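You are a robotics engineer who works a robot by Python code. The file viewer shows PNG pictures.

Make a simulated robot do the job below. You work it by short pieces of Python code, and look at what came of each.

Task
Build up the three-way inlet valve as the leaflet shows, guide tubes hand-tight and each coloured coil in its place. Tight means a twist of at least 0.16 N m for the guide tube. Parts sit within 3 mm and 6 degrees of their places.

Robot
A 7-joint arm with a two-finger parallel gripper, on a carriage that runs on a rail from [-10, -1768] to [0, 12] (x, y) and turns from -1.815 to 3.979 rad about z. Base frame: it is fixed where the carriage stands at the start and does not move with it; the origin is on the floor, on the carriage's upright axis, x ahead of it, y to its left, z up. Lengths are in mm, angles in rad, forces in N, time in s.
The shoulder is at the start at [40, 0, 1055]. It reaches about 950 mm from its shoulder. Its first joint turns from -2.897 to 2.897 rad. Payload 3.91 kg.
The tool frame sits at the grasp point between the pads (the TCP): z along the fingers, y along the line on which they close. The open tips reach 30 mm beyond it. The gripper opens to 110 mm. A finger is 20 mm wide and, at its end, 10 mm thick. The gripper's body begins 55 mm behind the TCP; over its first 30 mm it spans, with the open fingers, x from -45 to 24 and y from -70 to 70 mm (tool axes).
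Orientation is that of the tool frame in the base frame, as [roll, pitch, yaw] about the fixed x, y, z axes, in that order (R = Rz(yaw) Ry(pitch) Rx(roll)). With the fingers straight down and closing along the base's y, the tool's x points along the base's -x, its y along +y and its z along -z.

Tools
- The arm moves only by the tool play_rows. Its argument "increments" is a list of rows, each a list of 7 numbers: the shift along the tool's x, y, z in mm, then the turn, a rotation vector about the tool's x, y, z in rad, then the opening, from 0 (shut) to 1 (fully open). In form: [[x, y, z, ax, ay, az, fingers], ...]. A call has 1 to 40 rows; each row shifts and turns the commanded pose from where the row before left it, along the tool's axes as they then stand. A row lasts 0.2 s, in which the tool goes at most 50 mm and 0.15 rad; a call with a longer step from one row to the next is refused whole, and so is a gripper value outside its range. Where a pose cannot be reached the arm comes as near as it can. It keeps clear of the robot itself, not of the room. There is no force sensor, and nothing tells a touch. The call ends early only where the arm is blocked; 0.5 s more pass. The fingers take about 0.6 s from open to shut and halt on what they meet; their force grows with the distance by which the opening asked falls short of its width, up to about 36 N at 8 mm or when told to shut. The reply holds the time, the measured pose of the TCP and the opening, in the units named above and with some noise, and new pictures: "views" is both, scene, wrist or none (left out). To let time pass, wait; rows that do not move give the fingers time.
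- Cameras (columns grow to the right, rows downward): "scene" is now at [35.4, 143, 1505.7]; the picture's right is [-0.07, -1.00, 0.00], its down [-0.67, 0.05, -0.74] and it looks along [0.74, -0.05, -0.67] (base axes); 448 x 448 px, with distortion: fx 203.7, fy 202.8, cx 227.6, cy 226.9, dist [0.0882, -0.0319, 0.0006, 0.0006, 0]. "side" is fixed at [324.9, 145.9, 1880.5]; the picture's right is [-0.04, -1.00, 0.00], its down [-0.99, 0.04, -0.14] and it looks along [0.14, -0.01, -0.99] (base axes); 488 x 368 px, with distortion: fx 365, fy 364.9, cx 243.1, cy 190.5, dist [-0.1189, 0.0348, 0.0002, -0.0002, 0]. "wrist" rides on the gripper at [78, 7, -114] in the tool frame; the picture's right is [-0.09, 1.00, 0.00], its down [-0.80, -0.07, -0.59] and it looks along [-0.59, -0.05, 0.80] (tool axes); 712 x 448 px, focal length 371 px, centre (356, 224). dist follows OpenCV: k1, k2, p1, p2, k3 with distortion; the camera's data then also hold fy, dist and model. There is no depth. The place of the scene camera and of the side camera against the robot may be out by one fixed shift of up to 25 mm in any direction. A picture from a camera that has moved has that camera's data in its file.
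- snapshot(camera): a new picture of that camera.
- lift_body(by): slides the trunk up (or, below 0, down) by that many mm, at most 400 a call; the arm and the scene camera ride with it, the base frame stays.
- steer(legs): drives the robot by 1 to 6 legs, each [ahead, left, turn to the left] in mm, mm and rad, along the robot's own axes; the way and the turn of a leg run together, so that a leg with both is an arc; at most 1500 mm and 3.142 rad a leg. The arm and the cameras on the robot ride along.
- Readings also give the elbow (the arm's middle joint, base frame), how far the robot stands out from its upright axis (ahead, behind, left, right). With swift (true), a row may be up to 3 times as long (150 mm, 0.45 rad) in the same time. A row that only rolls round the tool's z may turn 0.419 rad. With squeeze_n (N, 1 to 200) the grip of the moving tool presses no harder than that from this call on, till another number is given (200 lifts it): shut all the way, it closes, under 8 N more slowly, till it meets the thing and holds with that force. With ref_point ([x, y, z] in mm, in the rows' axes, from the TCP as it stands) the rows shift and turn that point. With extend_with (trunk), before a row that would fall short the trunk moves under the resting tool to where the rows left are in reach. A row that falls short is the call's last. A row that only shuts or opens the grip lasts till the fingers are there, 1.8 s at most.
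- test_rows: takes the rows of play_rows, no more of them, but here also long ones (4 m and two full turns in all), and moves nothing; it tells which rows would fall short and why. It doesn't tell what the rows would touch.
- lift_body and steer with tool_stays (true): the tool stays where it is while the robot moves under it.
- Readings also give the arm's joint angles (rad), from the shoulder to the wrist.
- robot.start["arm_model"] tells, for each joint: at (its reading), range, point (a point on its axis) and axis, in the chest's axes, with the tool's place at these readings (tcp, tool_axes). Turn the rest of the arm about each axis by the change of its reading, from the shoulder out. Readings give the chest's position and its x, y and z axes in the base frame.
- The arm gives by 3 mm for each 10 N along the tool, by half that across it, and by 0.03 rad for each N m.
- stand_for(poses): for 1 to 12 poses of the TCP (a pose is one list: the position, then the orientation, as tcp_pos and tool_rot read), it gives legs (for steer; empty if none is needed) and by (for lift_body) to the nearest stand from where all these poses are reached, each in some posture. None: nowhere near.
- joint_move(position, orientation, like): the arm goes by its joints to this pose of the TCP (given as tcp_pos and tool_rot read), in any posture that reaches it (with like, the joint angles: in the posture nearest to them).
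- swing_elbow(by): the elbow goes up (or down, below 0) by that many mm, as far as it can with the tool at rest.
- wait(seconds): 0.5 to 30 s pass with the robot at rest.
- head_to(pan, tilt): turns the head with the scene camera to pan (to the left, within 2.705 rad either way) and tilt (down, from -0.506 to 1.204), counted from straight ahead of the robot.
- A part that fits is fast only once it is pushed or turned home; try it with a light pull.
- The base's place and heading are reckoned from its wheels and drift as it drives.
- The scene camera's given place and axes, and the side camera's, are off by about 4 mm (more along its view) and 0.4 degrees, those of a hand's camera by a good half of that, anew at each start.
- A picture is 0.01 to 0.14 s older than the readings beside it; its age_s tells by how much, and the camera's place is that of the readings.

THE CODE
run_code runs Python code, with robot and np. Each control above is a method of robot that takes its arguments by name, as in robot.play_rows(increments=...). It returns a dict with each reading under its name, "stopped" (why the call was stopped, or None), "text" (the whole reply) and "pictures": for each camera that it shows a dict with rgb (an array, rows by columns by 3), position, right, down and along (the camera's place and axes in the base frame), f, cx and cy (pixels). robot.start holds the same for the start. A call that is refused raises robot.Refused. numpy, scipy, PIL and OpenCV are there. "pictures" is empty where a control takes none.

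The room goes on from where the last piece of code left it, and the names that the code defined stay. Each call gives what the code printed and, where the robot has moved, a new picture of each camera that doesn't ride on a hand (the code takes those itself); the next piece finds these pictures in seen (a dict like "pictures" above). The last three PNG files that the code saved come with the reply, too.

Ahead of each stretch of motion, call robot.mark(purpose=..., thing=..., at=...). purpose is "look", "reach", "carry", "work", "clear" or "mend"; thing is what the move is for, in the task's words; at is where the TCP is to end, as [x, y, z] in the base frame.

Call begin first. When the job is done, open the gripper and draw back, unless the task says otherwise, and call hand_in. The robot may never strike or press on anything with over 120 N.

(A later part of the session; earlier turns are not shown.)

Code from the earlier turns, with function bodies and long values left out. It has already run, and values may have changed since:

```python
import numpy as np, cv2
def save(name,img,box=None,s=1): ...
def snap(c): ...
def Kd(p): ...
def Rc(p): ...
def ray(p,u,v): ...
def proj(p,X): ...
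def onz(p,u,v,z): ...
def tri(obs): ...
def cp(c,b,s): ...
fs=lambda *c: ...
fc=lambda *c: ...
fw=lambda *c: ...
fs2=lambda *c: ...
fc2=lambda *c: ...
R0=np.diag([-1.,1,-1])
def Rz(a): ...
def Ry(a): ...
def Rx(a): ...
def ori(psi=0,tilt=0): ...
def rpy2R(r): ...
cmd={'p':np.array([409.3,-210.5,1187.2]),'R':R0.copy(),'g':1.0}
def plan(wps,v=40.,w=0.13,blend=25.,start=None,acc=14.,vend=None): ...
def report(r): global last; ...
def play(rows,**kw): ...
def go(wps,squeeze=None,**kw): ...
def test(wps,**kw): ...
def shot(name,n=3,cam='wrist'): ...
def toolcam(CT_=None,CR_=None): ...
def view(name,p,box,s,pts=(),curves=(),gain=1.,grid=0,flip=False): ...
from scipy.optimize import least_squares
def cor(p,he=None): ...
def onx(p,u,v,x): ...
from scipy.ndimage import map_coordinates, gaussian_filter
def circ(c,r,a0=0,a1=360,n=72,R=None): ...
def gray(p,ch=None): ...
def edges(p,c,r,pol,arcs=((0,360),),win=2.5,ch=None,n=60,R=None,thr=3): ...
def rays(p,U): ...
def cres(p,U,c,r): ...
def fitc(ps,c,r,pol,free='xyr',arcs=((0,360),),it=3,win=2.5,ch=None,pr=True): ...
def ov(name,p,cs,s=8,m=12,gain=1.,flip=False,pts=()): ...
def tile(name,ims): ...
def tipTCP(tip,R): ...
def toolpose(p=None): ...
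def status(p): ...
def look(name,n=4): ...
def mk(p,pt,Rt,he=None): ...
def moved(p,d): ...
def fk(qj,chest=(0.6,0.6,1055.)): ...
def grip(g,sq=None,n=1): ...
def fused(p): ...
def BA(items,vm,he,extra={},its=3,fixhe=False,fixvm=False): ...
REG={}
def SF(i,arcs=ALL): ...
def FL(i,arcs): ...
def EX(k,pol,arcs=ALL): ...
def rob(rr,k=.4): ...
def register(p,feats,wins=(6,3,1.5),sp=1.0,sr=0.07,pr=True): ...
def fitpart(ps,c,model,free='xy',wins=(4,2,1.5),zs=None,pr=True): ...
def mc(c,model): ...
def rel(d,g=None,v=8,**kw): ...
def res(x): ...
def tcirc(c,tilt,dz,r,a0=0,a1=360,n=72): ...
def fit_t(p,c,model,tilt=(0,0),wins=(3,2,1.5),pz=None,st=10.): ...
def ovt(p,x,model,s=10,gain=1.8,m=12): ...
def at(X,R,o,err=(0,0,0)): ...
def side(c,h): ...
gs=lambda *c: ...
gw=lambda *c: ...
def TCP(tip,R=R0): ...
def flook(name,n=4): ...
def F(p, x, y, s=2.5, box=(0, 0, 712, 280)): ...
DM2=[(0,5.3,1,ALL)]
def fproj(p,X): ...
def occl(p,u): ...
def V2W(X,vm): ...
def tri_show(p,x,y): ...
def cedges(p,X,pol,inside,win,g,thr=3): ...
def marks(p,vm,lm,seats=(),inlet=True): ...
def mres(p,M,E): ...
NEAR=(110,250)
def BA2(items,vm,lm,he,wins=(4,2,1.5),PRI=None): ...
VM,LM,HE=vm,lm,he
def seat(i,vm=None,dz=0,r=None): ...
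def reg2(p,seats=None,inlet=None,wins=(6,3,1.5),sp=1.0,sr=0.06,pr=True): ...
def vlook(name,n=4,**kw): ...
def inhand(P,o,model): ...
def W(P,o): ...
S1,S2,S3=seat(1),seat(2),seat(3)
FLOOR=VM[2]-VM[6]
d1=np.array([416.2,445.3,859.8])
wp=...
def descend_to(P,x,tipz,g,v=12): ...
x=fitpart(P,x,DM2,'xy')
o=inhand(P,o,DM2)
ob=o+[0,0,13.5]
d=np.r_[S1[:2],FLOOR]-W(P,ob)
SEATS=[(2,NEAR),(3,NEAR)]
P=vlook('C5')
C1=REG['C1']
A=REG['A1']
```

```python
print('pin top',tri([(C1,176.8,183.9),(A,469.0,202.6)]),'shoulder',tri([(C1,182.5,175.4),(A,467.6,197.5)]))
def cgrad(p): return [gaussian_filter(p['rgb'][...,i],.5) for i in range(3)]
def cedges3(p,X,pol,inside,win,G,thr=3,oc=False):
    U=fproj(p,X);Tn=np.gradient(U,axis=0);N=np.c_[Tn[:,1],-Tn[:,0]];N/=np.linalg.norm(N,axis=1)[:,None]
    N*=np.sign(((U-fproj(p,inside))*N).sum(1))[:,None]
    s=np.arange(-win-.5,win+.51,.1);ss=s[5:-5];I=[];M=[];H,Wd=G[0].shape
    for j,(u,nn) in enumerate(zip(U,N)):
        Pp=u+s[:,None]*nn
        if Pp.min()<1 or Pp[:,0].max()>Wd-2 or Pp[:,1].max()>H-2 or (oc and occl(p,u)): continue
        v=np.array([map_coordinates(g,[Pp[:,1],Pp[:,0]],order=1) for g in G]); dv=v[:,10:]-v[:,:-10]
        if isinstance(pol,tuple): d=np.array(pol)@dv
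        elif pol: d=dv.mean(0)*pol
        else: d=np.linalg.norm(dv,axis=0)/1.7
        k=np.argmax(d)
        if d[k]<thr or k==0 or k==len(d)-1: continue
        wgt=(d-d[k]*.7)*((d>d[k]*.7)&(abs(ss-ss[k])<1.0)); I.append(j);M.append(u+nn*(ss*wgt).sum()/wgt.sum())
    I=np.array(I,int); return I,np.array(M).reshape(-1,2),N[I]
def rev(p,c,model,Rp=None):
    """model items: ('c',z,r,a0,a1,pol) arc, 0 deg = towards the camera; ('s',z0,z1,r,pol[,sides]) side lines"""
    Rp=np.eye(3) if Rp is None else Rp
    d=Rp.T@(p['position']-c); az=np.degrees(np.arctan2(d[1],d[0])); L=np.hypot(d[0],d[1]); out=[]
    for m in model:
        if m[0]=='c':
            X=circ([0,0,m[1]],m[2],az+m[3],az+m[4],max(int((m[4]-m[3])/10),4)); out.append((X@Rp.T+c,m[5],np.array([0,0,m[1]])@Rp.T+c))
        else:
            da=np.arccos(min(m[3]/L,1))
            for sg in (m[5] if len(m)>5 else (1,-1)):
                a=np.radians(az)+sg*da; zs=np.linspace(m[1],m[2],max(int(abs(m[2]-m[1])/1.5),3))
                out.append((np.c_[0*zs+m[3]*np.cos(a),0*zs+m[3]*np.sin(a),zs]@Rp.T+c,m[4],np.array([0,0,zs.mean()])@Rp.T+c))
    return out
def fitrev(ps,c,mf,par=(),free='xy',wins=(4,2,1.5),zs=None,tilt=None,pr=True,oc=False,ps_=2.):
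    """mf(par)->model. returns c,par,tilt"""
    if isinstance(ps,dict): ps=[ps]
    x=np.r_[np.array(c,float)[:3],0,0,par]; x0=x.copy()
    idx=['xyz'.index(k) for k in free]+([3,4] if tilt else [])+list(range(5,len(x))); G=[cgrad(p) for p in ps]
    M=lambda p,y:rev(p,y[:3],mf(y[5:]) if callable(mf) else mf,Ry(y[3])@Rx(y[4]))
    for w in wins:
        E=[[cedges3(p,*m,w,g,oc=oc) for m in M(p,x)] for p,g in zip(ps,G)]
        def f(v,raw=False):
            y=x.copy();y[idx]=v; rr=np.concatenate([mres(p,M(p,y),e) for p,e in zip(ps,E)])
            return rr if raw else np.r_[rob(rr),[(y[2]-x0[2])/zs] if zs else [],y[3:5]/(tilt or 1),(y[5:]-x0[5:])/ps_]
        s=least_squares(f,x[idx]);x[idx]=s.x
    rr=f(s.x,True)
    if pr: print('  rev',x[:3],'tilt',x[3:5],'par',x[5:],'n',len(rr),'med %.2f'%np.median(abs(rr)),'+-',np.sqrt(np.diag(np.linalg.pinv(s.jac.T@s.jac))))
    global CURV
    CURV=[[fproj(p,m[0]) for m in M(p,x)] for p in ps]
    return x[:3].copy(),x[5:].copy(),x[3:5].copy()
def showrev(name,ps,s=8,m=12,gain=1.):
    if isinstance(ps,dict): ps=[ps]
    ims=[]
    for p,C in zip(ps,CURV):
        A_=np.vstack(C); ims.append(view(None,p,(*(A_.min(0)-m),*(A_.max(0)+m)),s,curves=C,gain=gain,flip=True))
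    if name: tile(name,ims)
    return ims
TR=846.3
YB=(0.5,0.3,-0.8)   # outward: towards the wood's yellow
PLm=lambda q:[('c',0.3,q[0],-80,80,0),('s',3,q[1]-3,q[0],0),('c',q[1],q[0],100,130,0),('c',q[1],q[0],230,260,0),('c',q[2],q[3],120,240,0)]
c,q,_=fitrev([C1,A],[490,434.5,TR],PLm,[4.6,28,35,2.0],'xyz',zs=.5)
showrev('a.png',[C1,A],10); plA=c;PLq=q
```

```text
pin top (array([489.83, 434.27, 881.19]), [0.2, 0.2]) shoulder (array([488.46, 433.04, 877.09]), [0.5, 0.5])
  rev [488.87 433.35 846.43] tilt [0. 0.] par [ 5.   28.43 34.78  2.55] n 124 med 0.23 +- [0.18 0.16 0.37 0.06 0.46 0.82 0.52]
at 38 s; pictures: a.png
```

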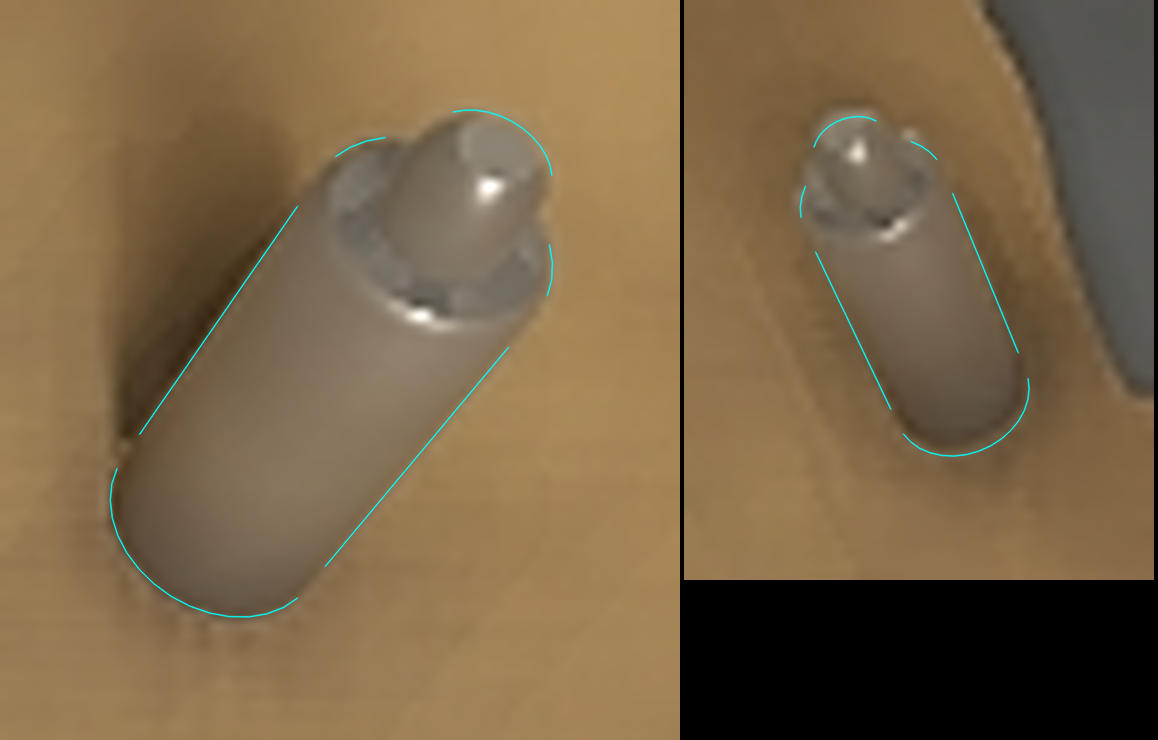

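```python
robot.mark(purpose='clear',thing='diaphragm',at=list(cmd['p']+[0,0,40]))
grip(0.24)
robot.mark(purpose='reach',thing='plunger',at=list(TCP([plA[0],plA[1],TR+14])))
wp=[(cmd['p']+[0,0,50],None,0.24),(TCP([510,400,960]),ori(75),0.24),(TCP([plA[0],plA[1],930]),ori(85),0.24),(TCP([plA[0],plA[1],890]),ori(85),0.24,14)]
go(wp,blend=35)
P=flook('E1')
PLM=PLm(PLq)
c,_,_=fitrev(P,plA,PLM,wins=(5,3,1.5))
showrev('b.png',P,8)
view('a.png',P,(0,0,712,280),2.5,flip=True);
```

```text
t 39.0 tcp [652.7 246.6 939.1] err [1.12 0.09 1.11] rot err deg [-0.15  0.06  0.21] grip 26.0 q [-0.627, 0.939, -0.478, 1.126, 0.412, 1.169, 0.155] elbow [313.8, 176.8, 1253.8] chest 1055.9  
t 43.1 tcp [489.9 433.  920.3] err [ 1.03 -0.35  0.3 ] rot err deg [-0.13 -0.2   0.  ] grip 26.0 q [-0.857, 0.815, -0.145, 1.337, 0.122, 0.997, -0.792] elbow [242.0, 225.9, 1290.6] chest 1055.9  
  fused-cmd [-0.17  0.26  0.64] [-0.06 -0.14 -0.02]
  rev [487.97 433.55 846.43] tilt [0. 0.] par [] n 63 med 0.28 +- [0.07 0.12]
at 43 s; pictures: scene, side, b.png, a.png
```

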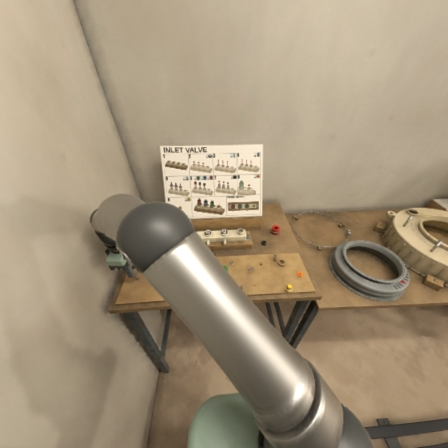

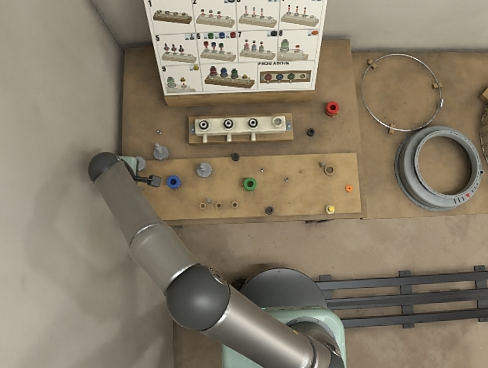

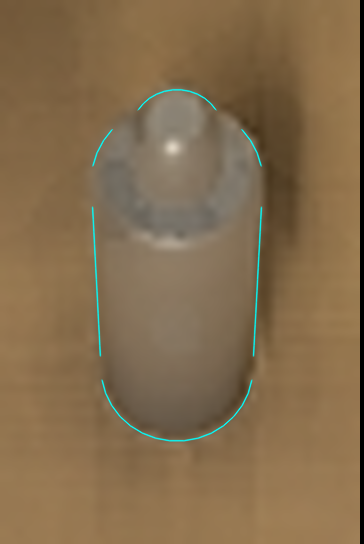

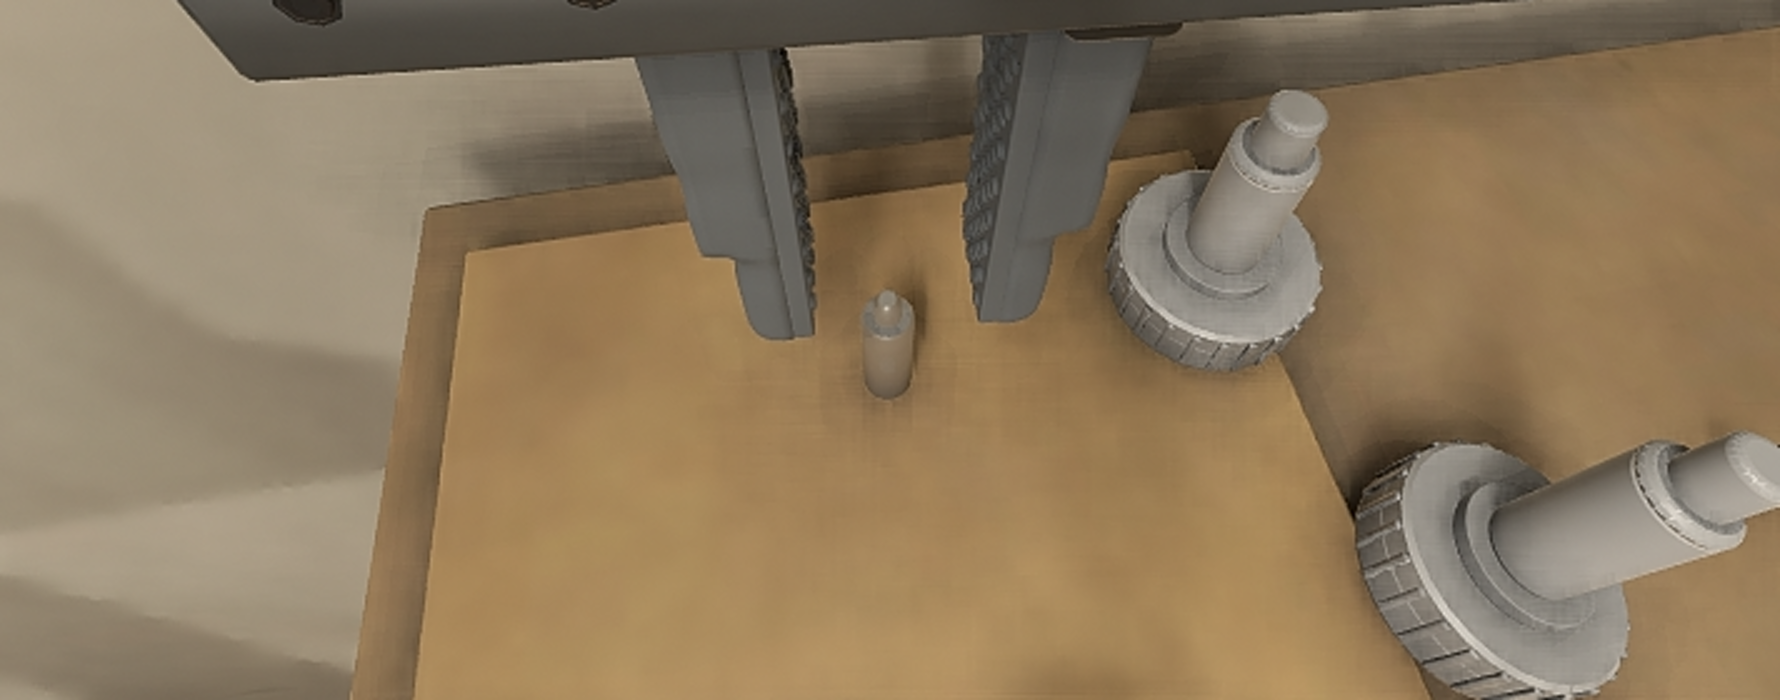

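```python
descend_to(P,c,TR+13,0.22)
P=flook('E2'); c,_,_=fitrev(P,c,PLM); print('in tool',P['tool'][1].T@(c-P['tool'][0]))
a=showrev(None,P,8,m=25)
grip(0,18)
P=flook('E3')
PLH=[('c',0.3,PLq[0],-70,70,0),('c',PLq[2],PLq[3],120,240,0),('s',2,9,PLq[0],0)]
c,_,tl=fitrev(P,c,PLH,tilt=3); o=P['tool'][1].T@(c-P['tool'][0]); print('in tool',o)
tile('a.png',a+showrev(None,P,8,m=25))
```

```text
t 44.2 tcp [486.6 433.5 889.2] err [-1.54  0.21  0.22] rot err deg [-0.24 -0.07  0.  ] grip 24.1 q [-0.871, 0.855, -0.164, 1.353, 0.15, 0.944, -0.81] elbow [243.4, 231.5, 1273.1] chest 1053.6  
  fused-cmd [-1.03  0.5   0.45] [-0.11 -0.12  0.01]
  rev [487.71 433.47 846.43] tilt [0. 0.] par [] n 63 med 0.21 +- [0.06 0.1 ]
in tool [ 0.19 -0.53 43.01]
t 45.2 tcp [486.6 433.5 889.4] err [-1.54  0.21  0.42] rot err deg [-0.24 -0.07  0.  ] grip 8.6 q [-0.871, 0.855, -0.164, 1.353, 0.15, 0.944, -0.81] elbow [243.4, 231.5, 1273.1] chest 1053.7  
  fused-cmd [-1.05  0.5   0.56] [-0.11 -0.12  0.01]
  rev [487.09 433.58 846.43] tilt [-0.14 -0.14] par [] n 33 med 0.21 +- [0.15 0.16 0.44 0.37]
in tool [ 0.13  0.08 43.11]
at 45 s; pictures: scene, side, a.png
```

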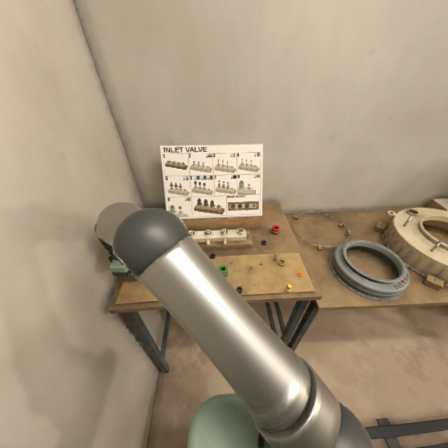

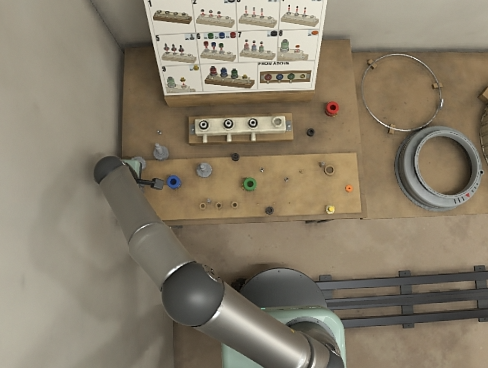

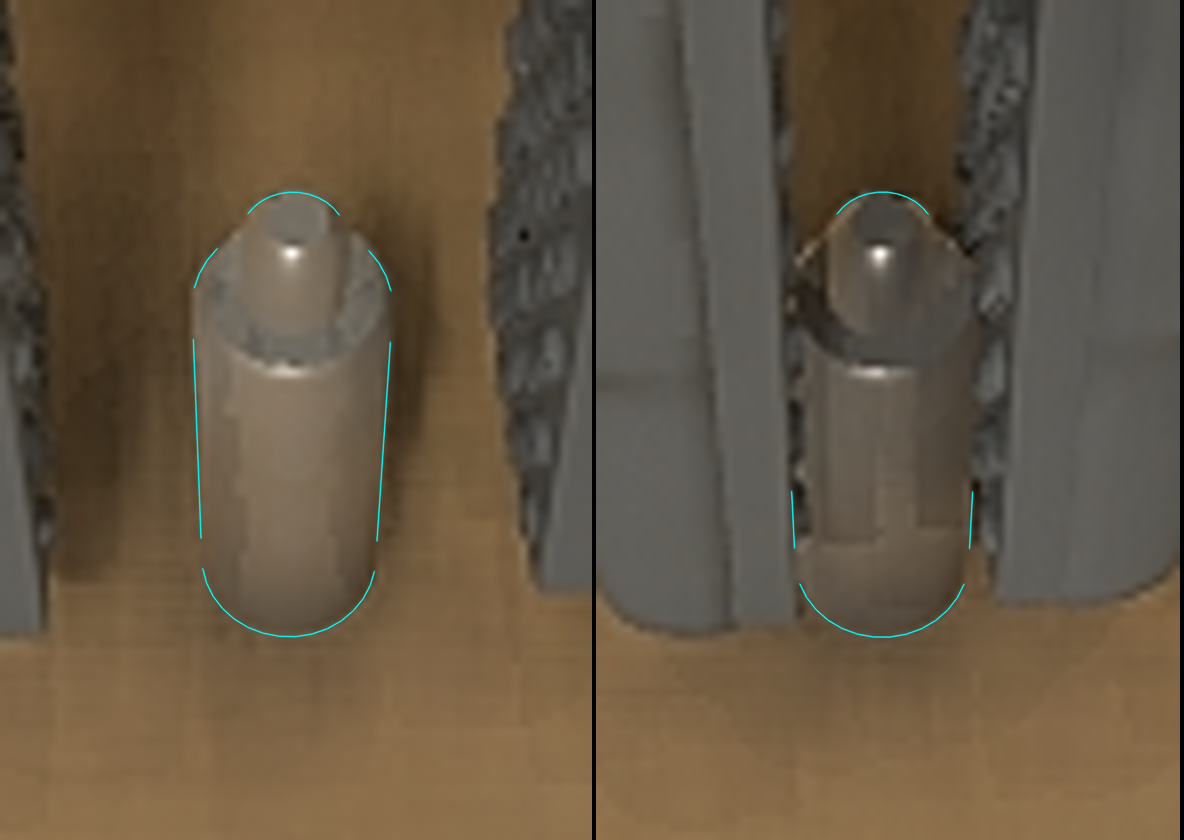

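```python
HUBZ=913.0; HUBFLOOR=904.0
HUB=[('c',0,5.3,-75,75,1),('c',-8.8,7.9,-80,80,-1)]
HUBF=[('c',0,5.3,0,350,1),('c',-8.8,7.9,-80,80,-1)]
hubs={}
for i,ks in {2:['B1','B2','C4','C5'],3:['C4','C5']}.items():
    hubs[i]=fitrev([REG[k] for k in ks],np.r_[seat(i)[:2],HUBZ],HUBF,free='xyz',zs=.2)[0]; print(hubs[i]-seat(i)[:3])
hubs[1]=np.array([651.4,246.15,HUBZ])
def carry_to(X,o,via,hover=4.5,R=R0,high=35,v=40):
    go(via+[(at([X[0],X[1],X[2]+high],R,o),R,0),(at([X[0],X[1],X[2]+hover],R,o),R,0,10)],blend=30,v=v)
robot.mark(purpose='carry',thing='plunger',at=list(at(np.r_[hubs[1][:2],HUBFLOOR],R0,o)))
carry_to(hubs[1],o,[(cmd['p']+[0,-3,100],None,0),(TCP([530,380,965]),ori(60),0)],hover=6)
SEATS=[(1,NEAR),(2,NEAR),(3,NEAR)]
P=vlook('E4')
h,_,_=fitrev(P,hubs[1],[('c',0,5.3,-60,60,1),('c',-8.8,7.9,-80,80,-1)]); a=showrev(None,P,9,m=25)
c,_,tl=fitrev(P,W(P,o),PLH[:2]); print('model',W(P,o)); tile('a.png',a+showrev(None,P,9,m=25))
```

```text
rev [651.03 177.4  913.15] tilt [0. 0.] par [] n 202 med 0.16 +- [0.05 0.04 0.08]
[ 0.22 -0.49  6.76]
  rev [649.96 109.9  912.98] tilt [0. 0.] par [] n 96 med 0.22 +- [0.12 0.2  0.19]
[-0.39 -0.09  6.59]
t 49.5 tcp [652.1 245.8 961.3] err [ 0.57 -0.27 -0.81] rot err deg [-0.15  0.17  0.15] grip 8.6 q [-0.621, 0.913, -0.473, 1.105, 0.393, 1.211, 0.171] elbow [311.8, 175.3, 1260.1] chest 1055.7  
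  reg d [-0.2   0.21 -0.54  0.01  0.01 -0.02] n 122 med 0.20 tool [651.62 246.43 960.91] -cmd [ 0.09  0.36 -1.2 ] rot-cmd [-0.14  0.14  0.04]
  rev [650.88 246.2  913.  ] tilt [0. 0.] par [] n 28 med 0.10 +- [0.1  0.12]
  rev [651.24 246.45 917.8 ] tilt [0. 0.] par [] n 26 med 0.16 +- [0.1  0.13]
model [651.38 246.41 917.8 ]
at 49 s; pictures: scene, side, a.png
```

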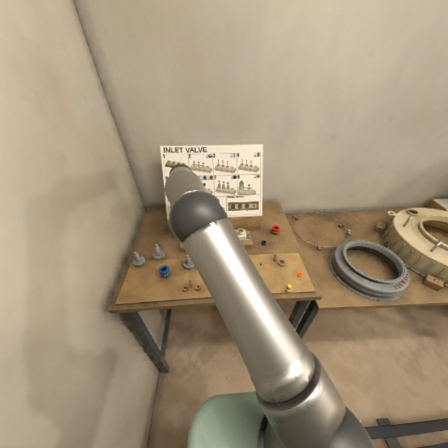

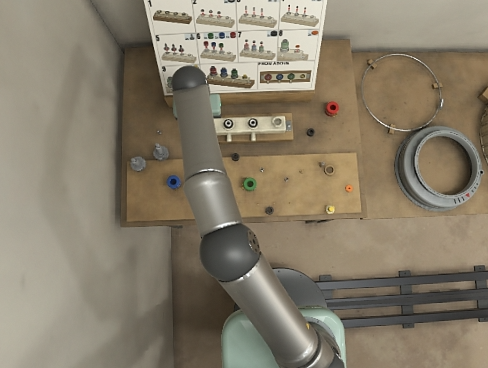

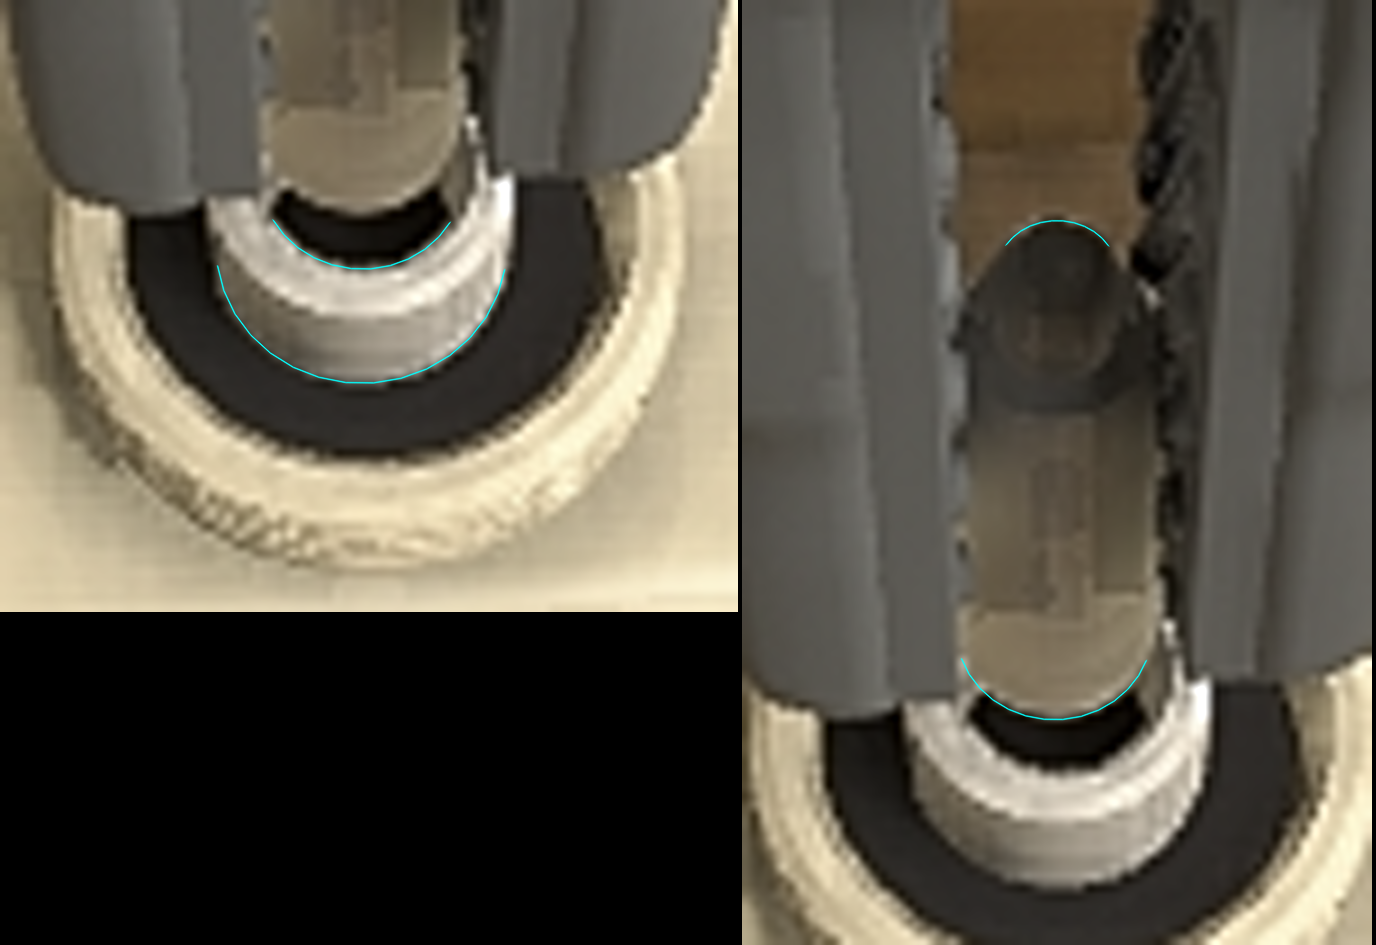

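```python
def insert(P,o,X,press=1.,bias=(-.15,0),v=4,first=2.5):
    d=np.array(X,float)-W(P,o); d[:2]+=bias; print('  move',d)
    go([(cmd['p']+[d[0],d[1],-first],None,None),(cmd['p']+d+[0,0,-press],None,None)],v=v,blend=1.5)
insert(P,o,np.r_[h[:2],HUBFLOOR])
P=vlook('E5'); print('bottom',W(P,o))
c,_,tl=fitrev(P,W(P,o),PLH[1:2]); showrev('a.png',P,7,m=55);
```

```text
move [ -0.64  -0.21 -13.8 ]
t 50.6 tcp [651.6 245.7 947.4] err [ 0.71 -0.16  0.09] rot err deg [-0.15  0.06  0.15] grip 8.6 q [-0.621, 0.925, -0.468, 1.122, 0.396, 1.183, 0.168] elbow [314.4, 175.4, 1257.3] chest 1055.7  
  reg d [-0.22  0.49 -0.4   0.    0.01 -0.01] n 116 med 0.17 tool [651.19 246.34 947.07] -cmd [ 0.3   0.48 -0.24] rot-cmd [-0.16  0.1   0.03]
bottom [650.98 246.29 903.96]
  rev [650.72 246.19 903.96] tilt [0. 0.] par [] n 10 med 0.55 +- [0.17 0.32]
at 51 s; pictures: scene, side, a.png
```

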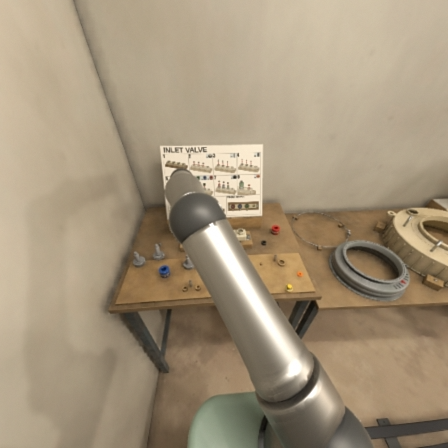

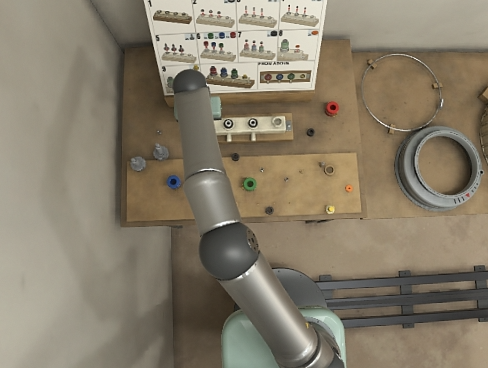

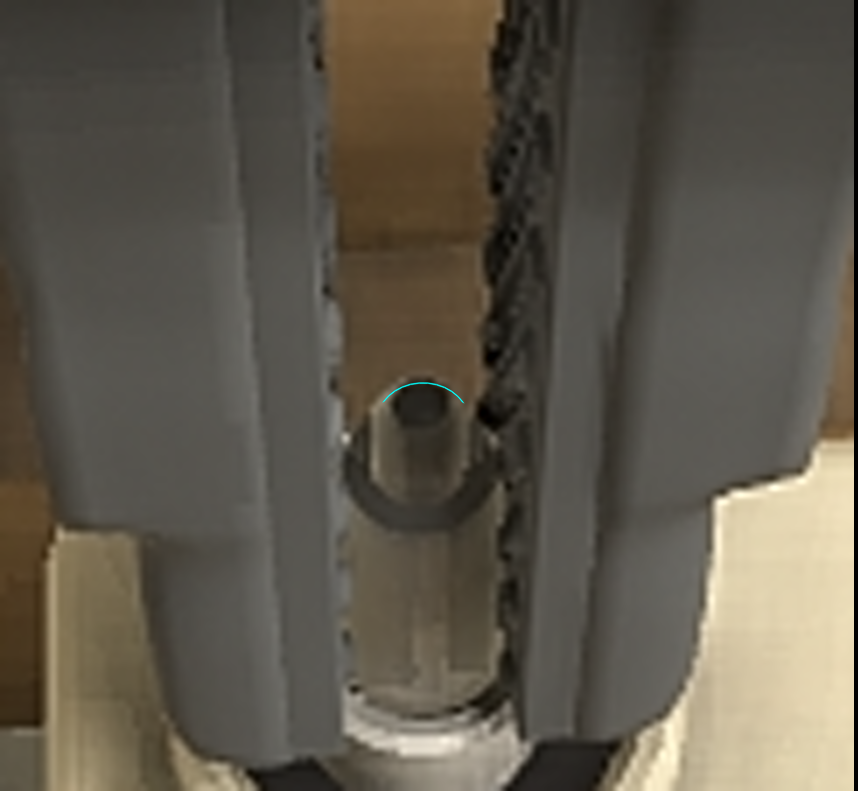

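```python
robot.mark(purpose='clear',thing='plunger',at=list(cmd['p']+[0,0,45]))
grip(0.22)
P=vlook('E6'); a=view(None,P,(300,110,410,230),6,flip=True)
plB=np.array([445.5,240.5,TR])
robot.mark(purpose='reach',thing='plunger',at=list(TCP([plB[0],plB[1],TR+13])))
go([(cmd['p']+[0,0,55],None,0.22),(TCP([plB[0]+15,plB[1],965]),ori(0),0.22),(TCP([plB[0],plB[1],935]),ori(0),0.22),(TCP([plB[0],plB[1],892]),ori(0),0.22,14)],blend=25)
P=flook('F1')
c,_,_=fitrev(P,plB,PLM,wins=(7,4,1.5))
tile('b.png',[a]+showrev(None,P,8))
view('a.png',P,(0,0,712,280),2.5,flip=True);
```

```text
t 51.1 tcp [651.4 245.9 947. ] err [ 0.51  0.04 -0.31] rot err deg [-0.15  0.06  0.15] grip 23.7 q [-0.621, 0.925, -0.468, 1.122, 0.396, 1.182, 0.168] elbow [314.4, 175.4, 1257.3] chest 1055.7  
  reg d [-0.42  0.64 -0.79  0.01  0.01 -0.  ] n 116 med 0.19 tool [651.03 246.57 946.53] -cmd [ 0.14  0.71 -0.78] rot-cmd [-0.16  0.09  0.04]
t 53.9 tcp [446.7 239.6 920.4] err [ 1.2 -0.9 -1.6] rot err deg [-0.09  0.   -0.02] grip 23.7 q [-0.935, 0.532, -0.501, 1.951, 0.365, 0.747, 0.222] elbow [186.9, 167.2, 1363.8] chest 1055.3  
  fused-cmd [ 1.37 -0.36 -0.85] [-0.06 -0.04 -0.03]
  rev [444.15 240.45 846.3 ] tilt [0. 0.] par [] n 61 med 0.22 +- [0.11 0.07]
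at 54 s; pictures: scene, side, b.png, a.png
```

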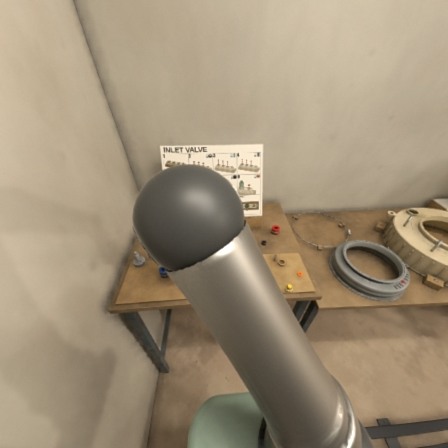

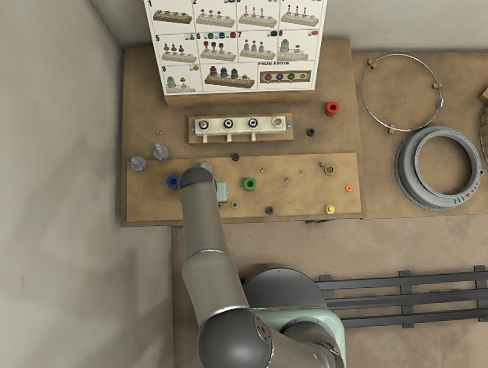

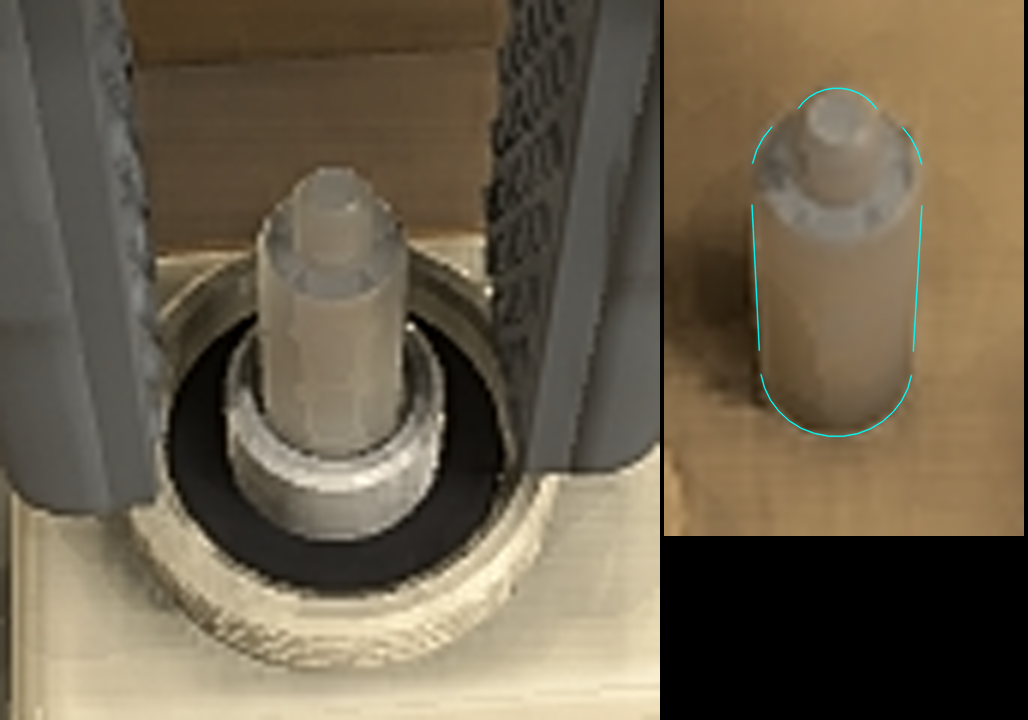

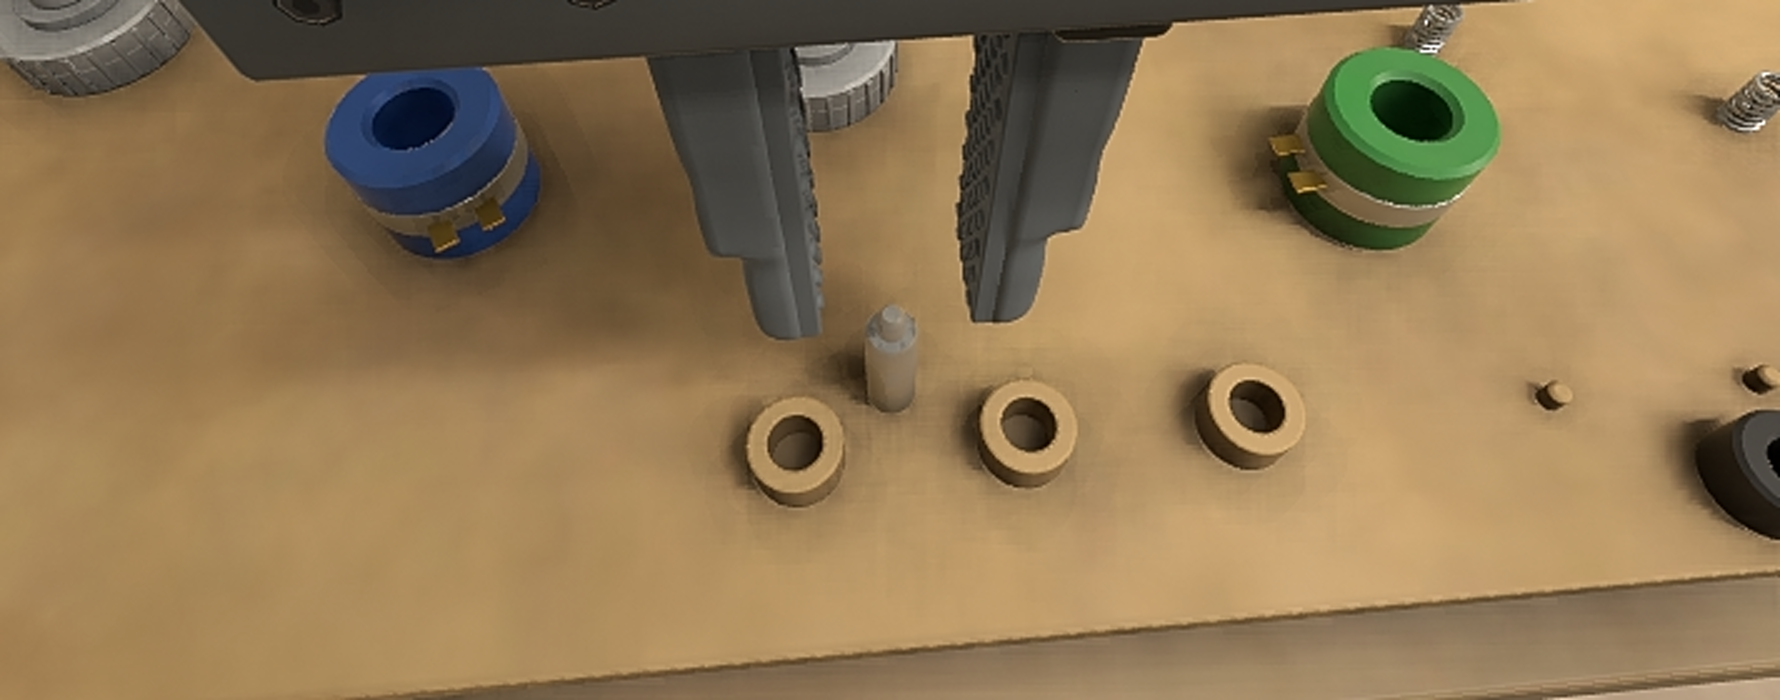

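```python
hm=lambda q:[('c',0,q[0],-70,70,0),('c',q[1],q[0],110,250,0),('c',q[1],q[2],0,350,1)]
cc,q,_=fitrev(P,[432,214.5,TR],hm,[9.5,11,5.4],wins=(5,3,1.5))
tipz=TR+max(13,q[1]+3); print(tipz)
assert tipz<TR+18
def pick_plunger(P,c,tipz,tag):
    descend_to(P,c,tipz,0.2)
    P=flook(tag+'2'); c,_,_=fitrev(P,c,PLM); oo=P['tool'][1].T@(c-P['tool'][0]); print('in tool',oo)
    assert abs(oo[1])<1.8 and abs(oo[0])<3
    grip(0,18)
    P=flook(tag+'3')
    c,_,tl=fitrev(P,c,PLH,tilt=3); o=P['tool'][1].T@(c-P['tool'][0]); print('in tool',o)
    return o,showrev(None,P,6,m=25)
def hover_plunger(i,o,via,tag):
    robot.mark(purpose='carry',thing='plunger',at=list(at(np.r_[hubs[i][:2],HUBFLOOR],R0,o)))
    carry_to(hubs[i],o,via,hover=6)
    P=vlook(tag+'4')
    h,_,_=fitrev(P,hubs[i],[('c',0,5.3,-60,60,1),('c',-8.8,7.9,-80,80,-1)]); a=showrev(None,P,6,m=25)
    c,_,tl=fitrev(P,W(P,o),PLH[:2]); print('model',W(P,o))
    return P,h,c,a+showrev(None,P,6,m=25)
o,a=pick_plunger(P,c,tipz,'F')
P,h,c,b=hover_plunger(2,o,[(cmd['p']+[0,0,95],None,0)],'F')
tile('a.png',a+b)
```

```text
rev [432.04 214.26 846.3 ] tilt [0. 0.] par [9.   7.81 5.47] n 55 med 0.17 +- [0.3  0.18 0.18 0.95 0.08]
859.3
t 55.0 tcp [443.5 240.7 887.5] err [ 0.71 -0.11 -2.23] rot err deg [-0.09  0.   -0.02] grip 21.6 q [-0.913, 0.583, -0.461, 1.974, 0.401, 0.674, 0.199] elbow [197.2, 176.2, 1352.8] chest 1055.3  
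  fused-cmd [-0.08  0.65 -0.57] [-0.07 -0.01  0.02]
  rev [445.09 240.41 846.3 ] tilt [0. 0.] par [] n 62 med 0.20 +- [0.1  0.06]
in tool [-2.37 -1.   42.86]
t 56.0 tcp [443.5 240.8 887.5] err [ 0.71 -0.01 -2.23] rot err deg [-0.09  0.   -0.02] grip 8.8 q [-0.913, 0.583, -0.461, 1.974, 0.401, 0.674, 0.199] elbow [197.2, 176.2, 1352.8] chest 1055.3  
  fused-cmd [-0.09  0.67 -0.57] [-0.06 -0.01  0.02]
  rev [445.07 241.41 846.3 ] tilt [-0.16  0.16] par [] n 30 med 0.31 +- [0.17 0.17 0.42 0.58]
in tool [-2.36 -0.03 42.86]
t 59.0 tcp [648.1 176.7 961.4] err [-0.57 -0.73 -0.6 ] rot err deg [-0.09  0.   -0.02] grip 8.8 q [-0.571, 0.843, -0.511, 1.257, 0.412, 1.147, 0.033] elbow [306.5, 150.0, 1280.9] chest 1055.3  
  reg d [ 0.35 -0.76 -0.28 -0.    0.   -0.02] n 166 med 0.18 tool [648.38 176.15 961.12] -cmd [-0.29 -1.28 -0.89] rot-cmd [-0.07  0.07  0.02]
  rev [651.04 177.45 913.15] tilt [0. 0.] par [] n 26 med 0.16 +- [0.11 0.14]
  rev [650.74 176.14 918.26] tilt [0. 0.] par [] n 25 med 0.14 +- [0.1  0.14]
model [650.68 176.07 918.26]
at 59 s; pictures: scene, side, a.png
```

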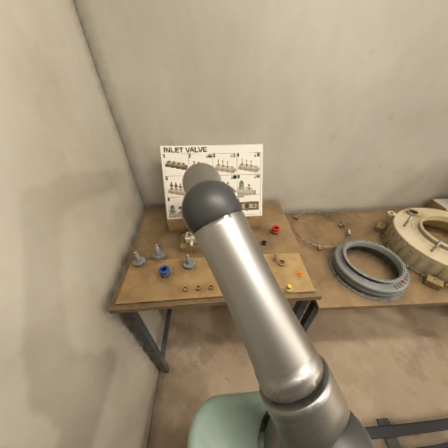

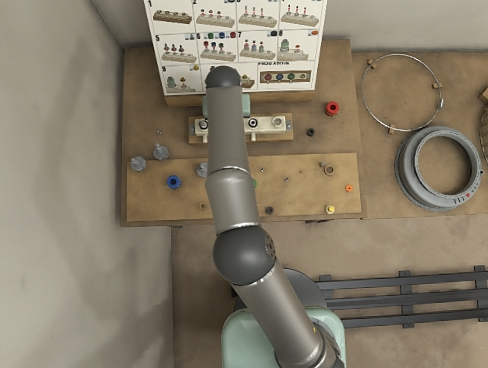

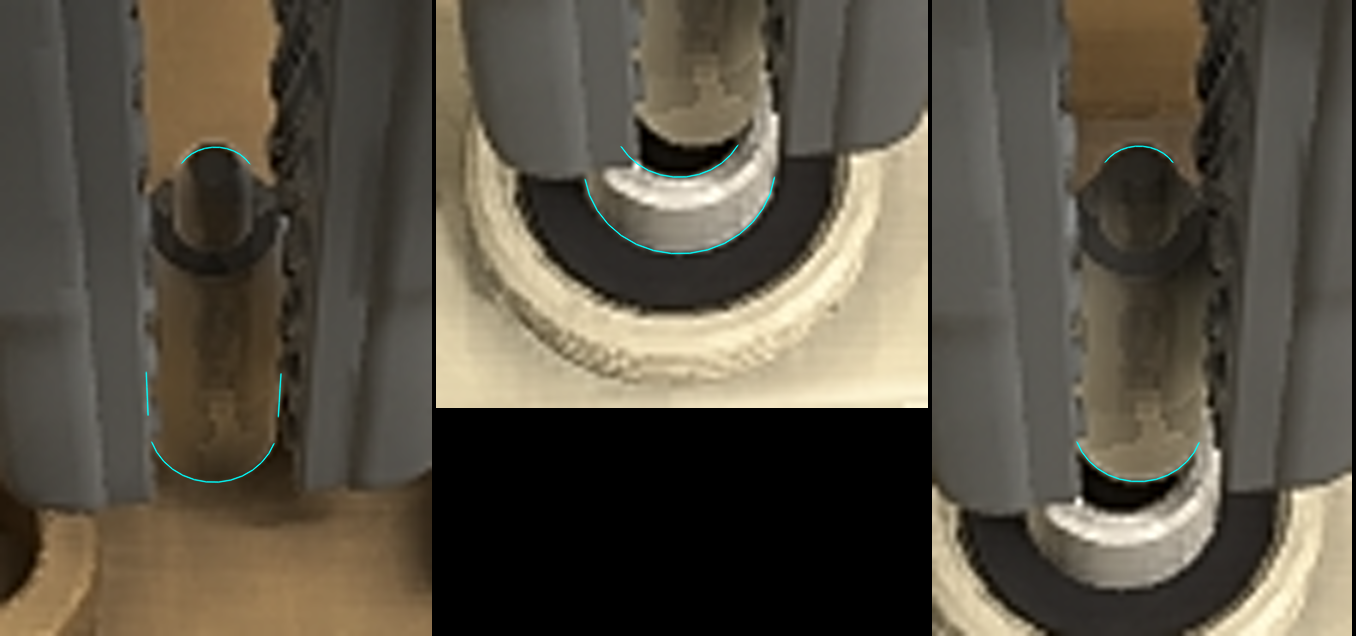

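```python
insert(P,o,np.r_[h[:2],HUBFLOOR])
P=vlook('F5'); print('bottom',W(P,o))
view('a.png',P,(300,110,410,230),6,flip=True);
```

```text
move [  0.2    1.38 -14.26]
t 60.1 tcp [649.4 177.6 946.1] err [ 0.53 -1.21 -0.65] rot err deg [-0.09  0.   -0.02] grip 8.8 q [-0.571, 0.859, -0.503, 1.269, 0.415, 1.115, 0.033] elbow [310.5, 152.3, 1278.2] chest 1054.8  
  reg d [-0.14  0.22 -0.58  0.03  0.01 -0.04] n 159 med 0.17 tool [648.22 178.38 945.6 ] -cmd [-0.65 -0.43 -1.15] rot-cmd [-0.09 -0.03 -0.01]
bottom [650.61 178.29 902.75]
at 60 s; pictures: scene, side, a.png
```

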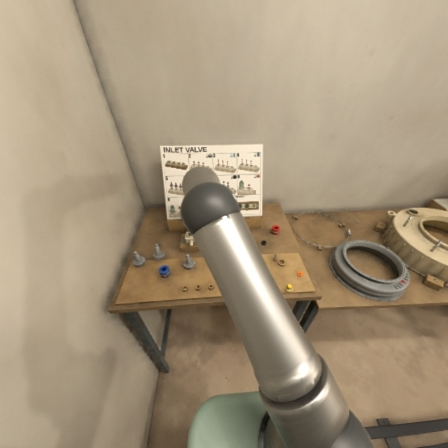

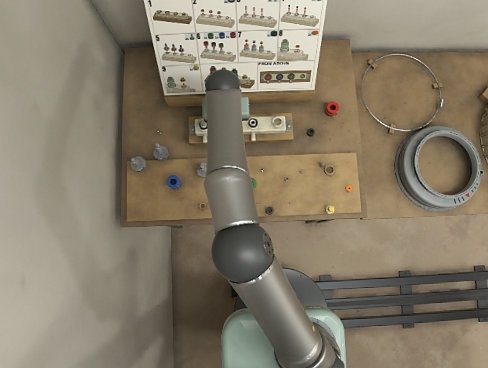

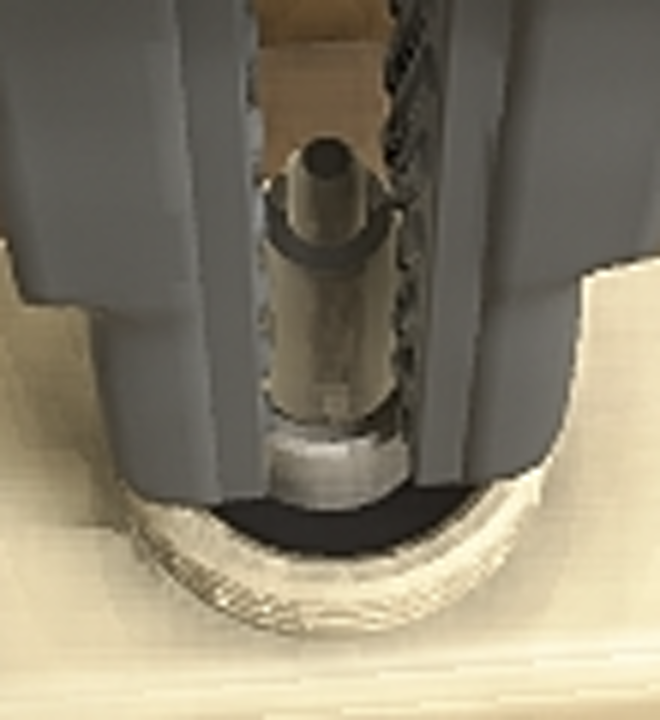

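```python
W0=REG['w0']
plC,_,_=fitrev(W0,[534,-86,TR],PLM,wins=(3,2,1.5))
robot.mark(purpose='clear',thing='plunger',at=list(cmd['p']+[0,0,45]))
grip(0.22)
P=vlook('F6'); a=view(None,P,(300,110,410,230),6,flip=True)
robot.mark(purpose='reach',thing='plunger',at=list(TCP([plC[0],plC[1],TR+13])))
go([(cmd['p']+[0,0,55],None,0.22),(TCP([plC[0]+8,plC[1]+15,950]),ori(0),0.22),(TCP([plC[0],plC[1],925]),ori(0),0.22),(TCP([plC[0],plC[1],890]),ori(0),0.22,14)],blend=25)
P=flook('G1')
c,_,_=fitrev(P,plC,PLM,wins=(7,4,1.5))
tile('b.png',[a]+showrev(None,P,8))
view('a.png',P,(0,0,712,280),2.5,flip=True);
```

```text
rev [533.23 -84.1  846.3 ] tilt [0. 0.] par [] n 60 med 0.63 +- [0.33 0.26]
t 60.9 tcp [649.1 177.7 946. ] err [ 0.23 -1.11 -0.75] rot err deg [-0.09 -0.06 -0.02] grip 24.9 q [-0.571, 0.859, -0.503, 1.269, 0.417, 1.114, 0.033] elbow [310.5, 152.3, 1278.2] chest 1055.0  
  reg d [-0.38  0.05 -0.76  0.01  0.   -0.01] n 160 med 0.15 tool [647.99 178.44 945.48] -cmd [-0.89 -0.37 -1.27] rot-cmd [-0.07 -0.07  0.01]
t 63.9 tcp [534.2 -83.7 920.9] err [0.97 0.4  0.9 ] rot err deg [-0.09  0.   -0.02] grip 24.9 q [-0.253, 0.597, -0.545, 1.857, 0.415, 0.803, -0.51] elbow [278.5, 42.1, 1348.2] chest 1054.8  
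  fused-cmd [-0.82  0.51  0.64] [-0.09  0.02  0.01]
  rev [535.36 -82.8  846.3 ] tilt [0. 0.] par [] n 62 med 0.23 +- [0.12 0.07]
at 64 s; pictures: scene, side, b.png, a.png
```

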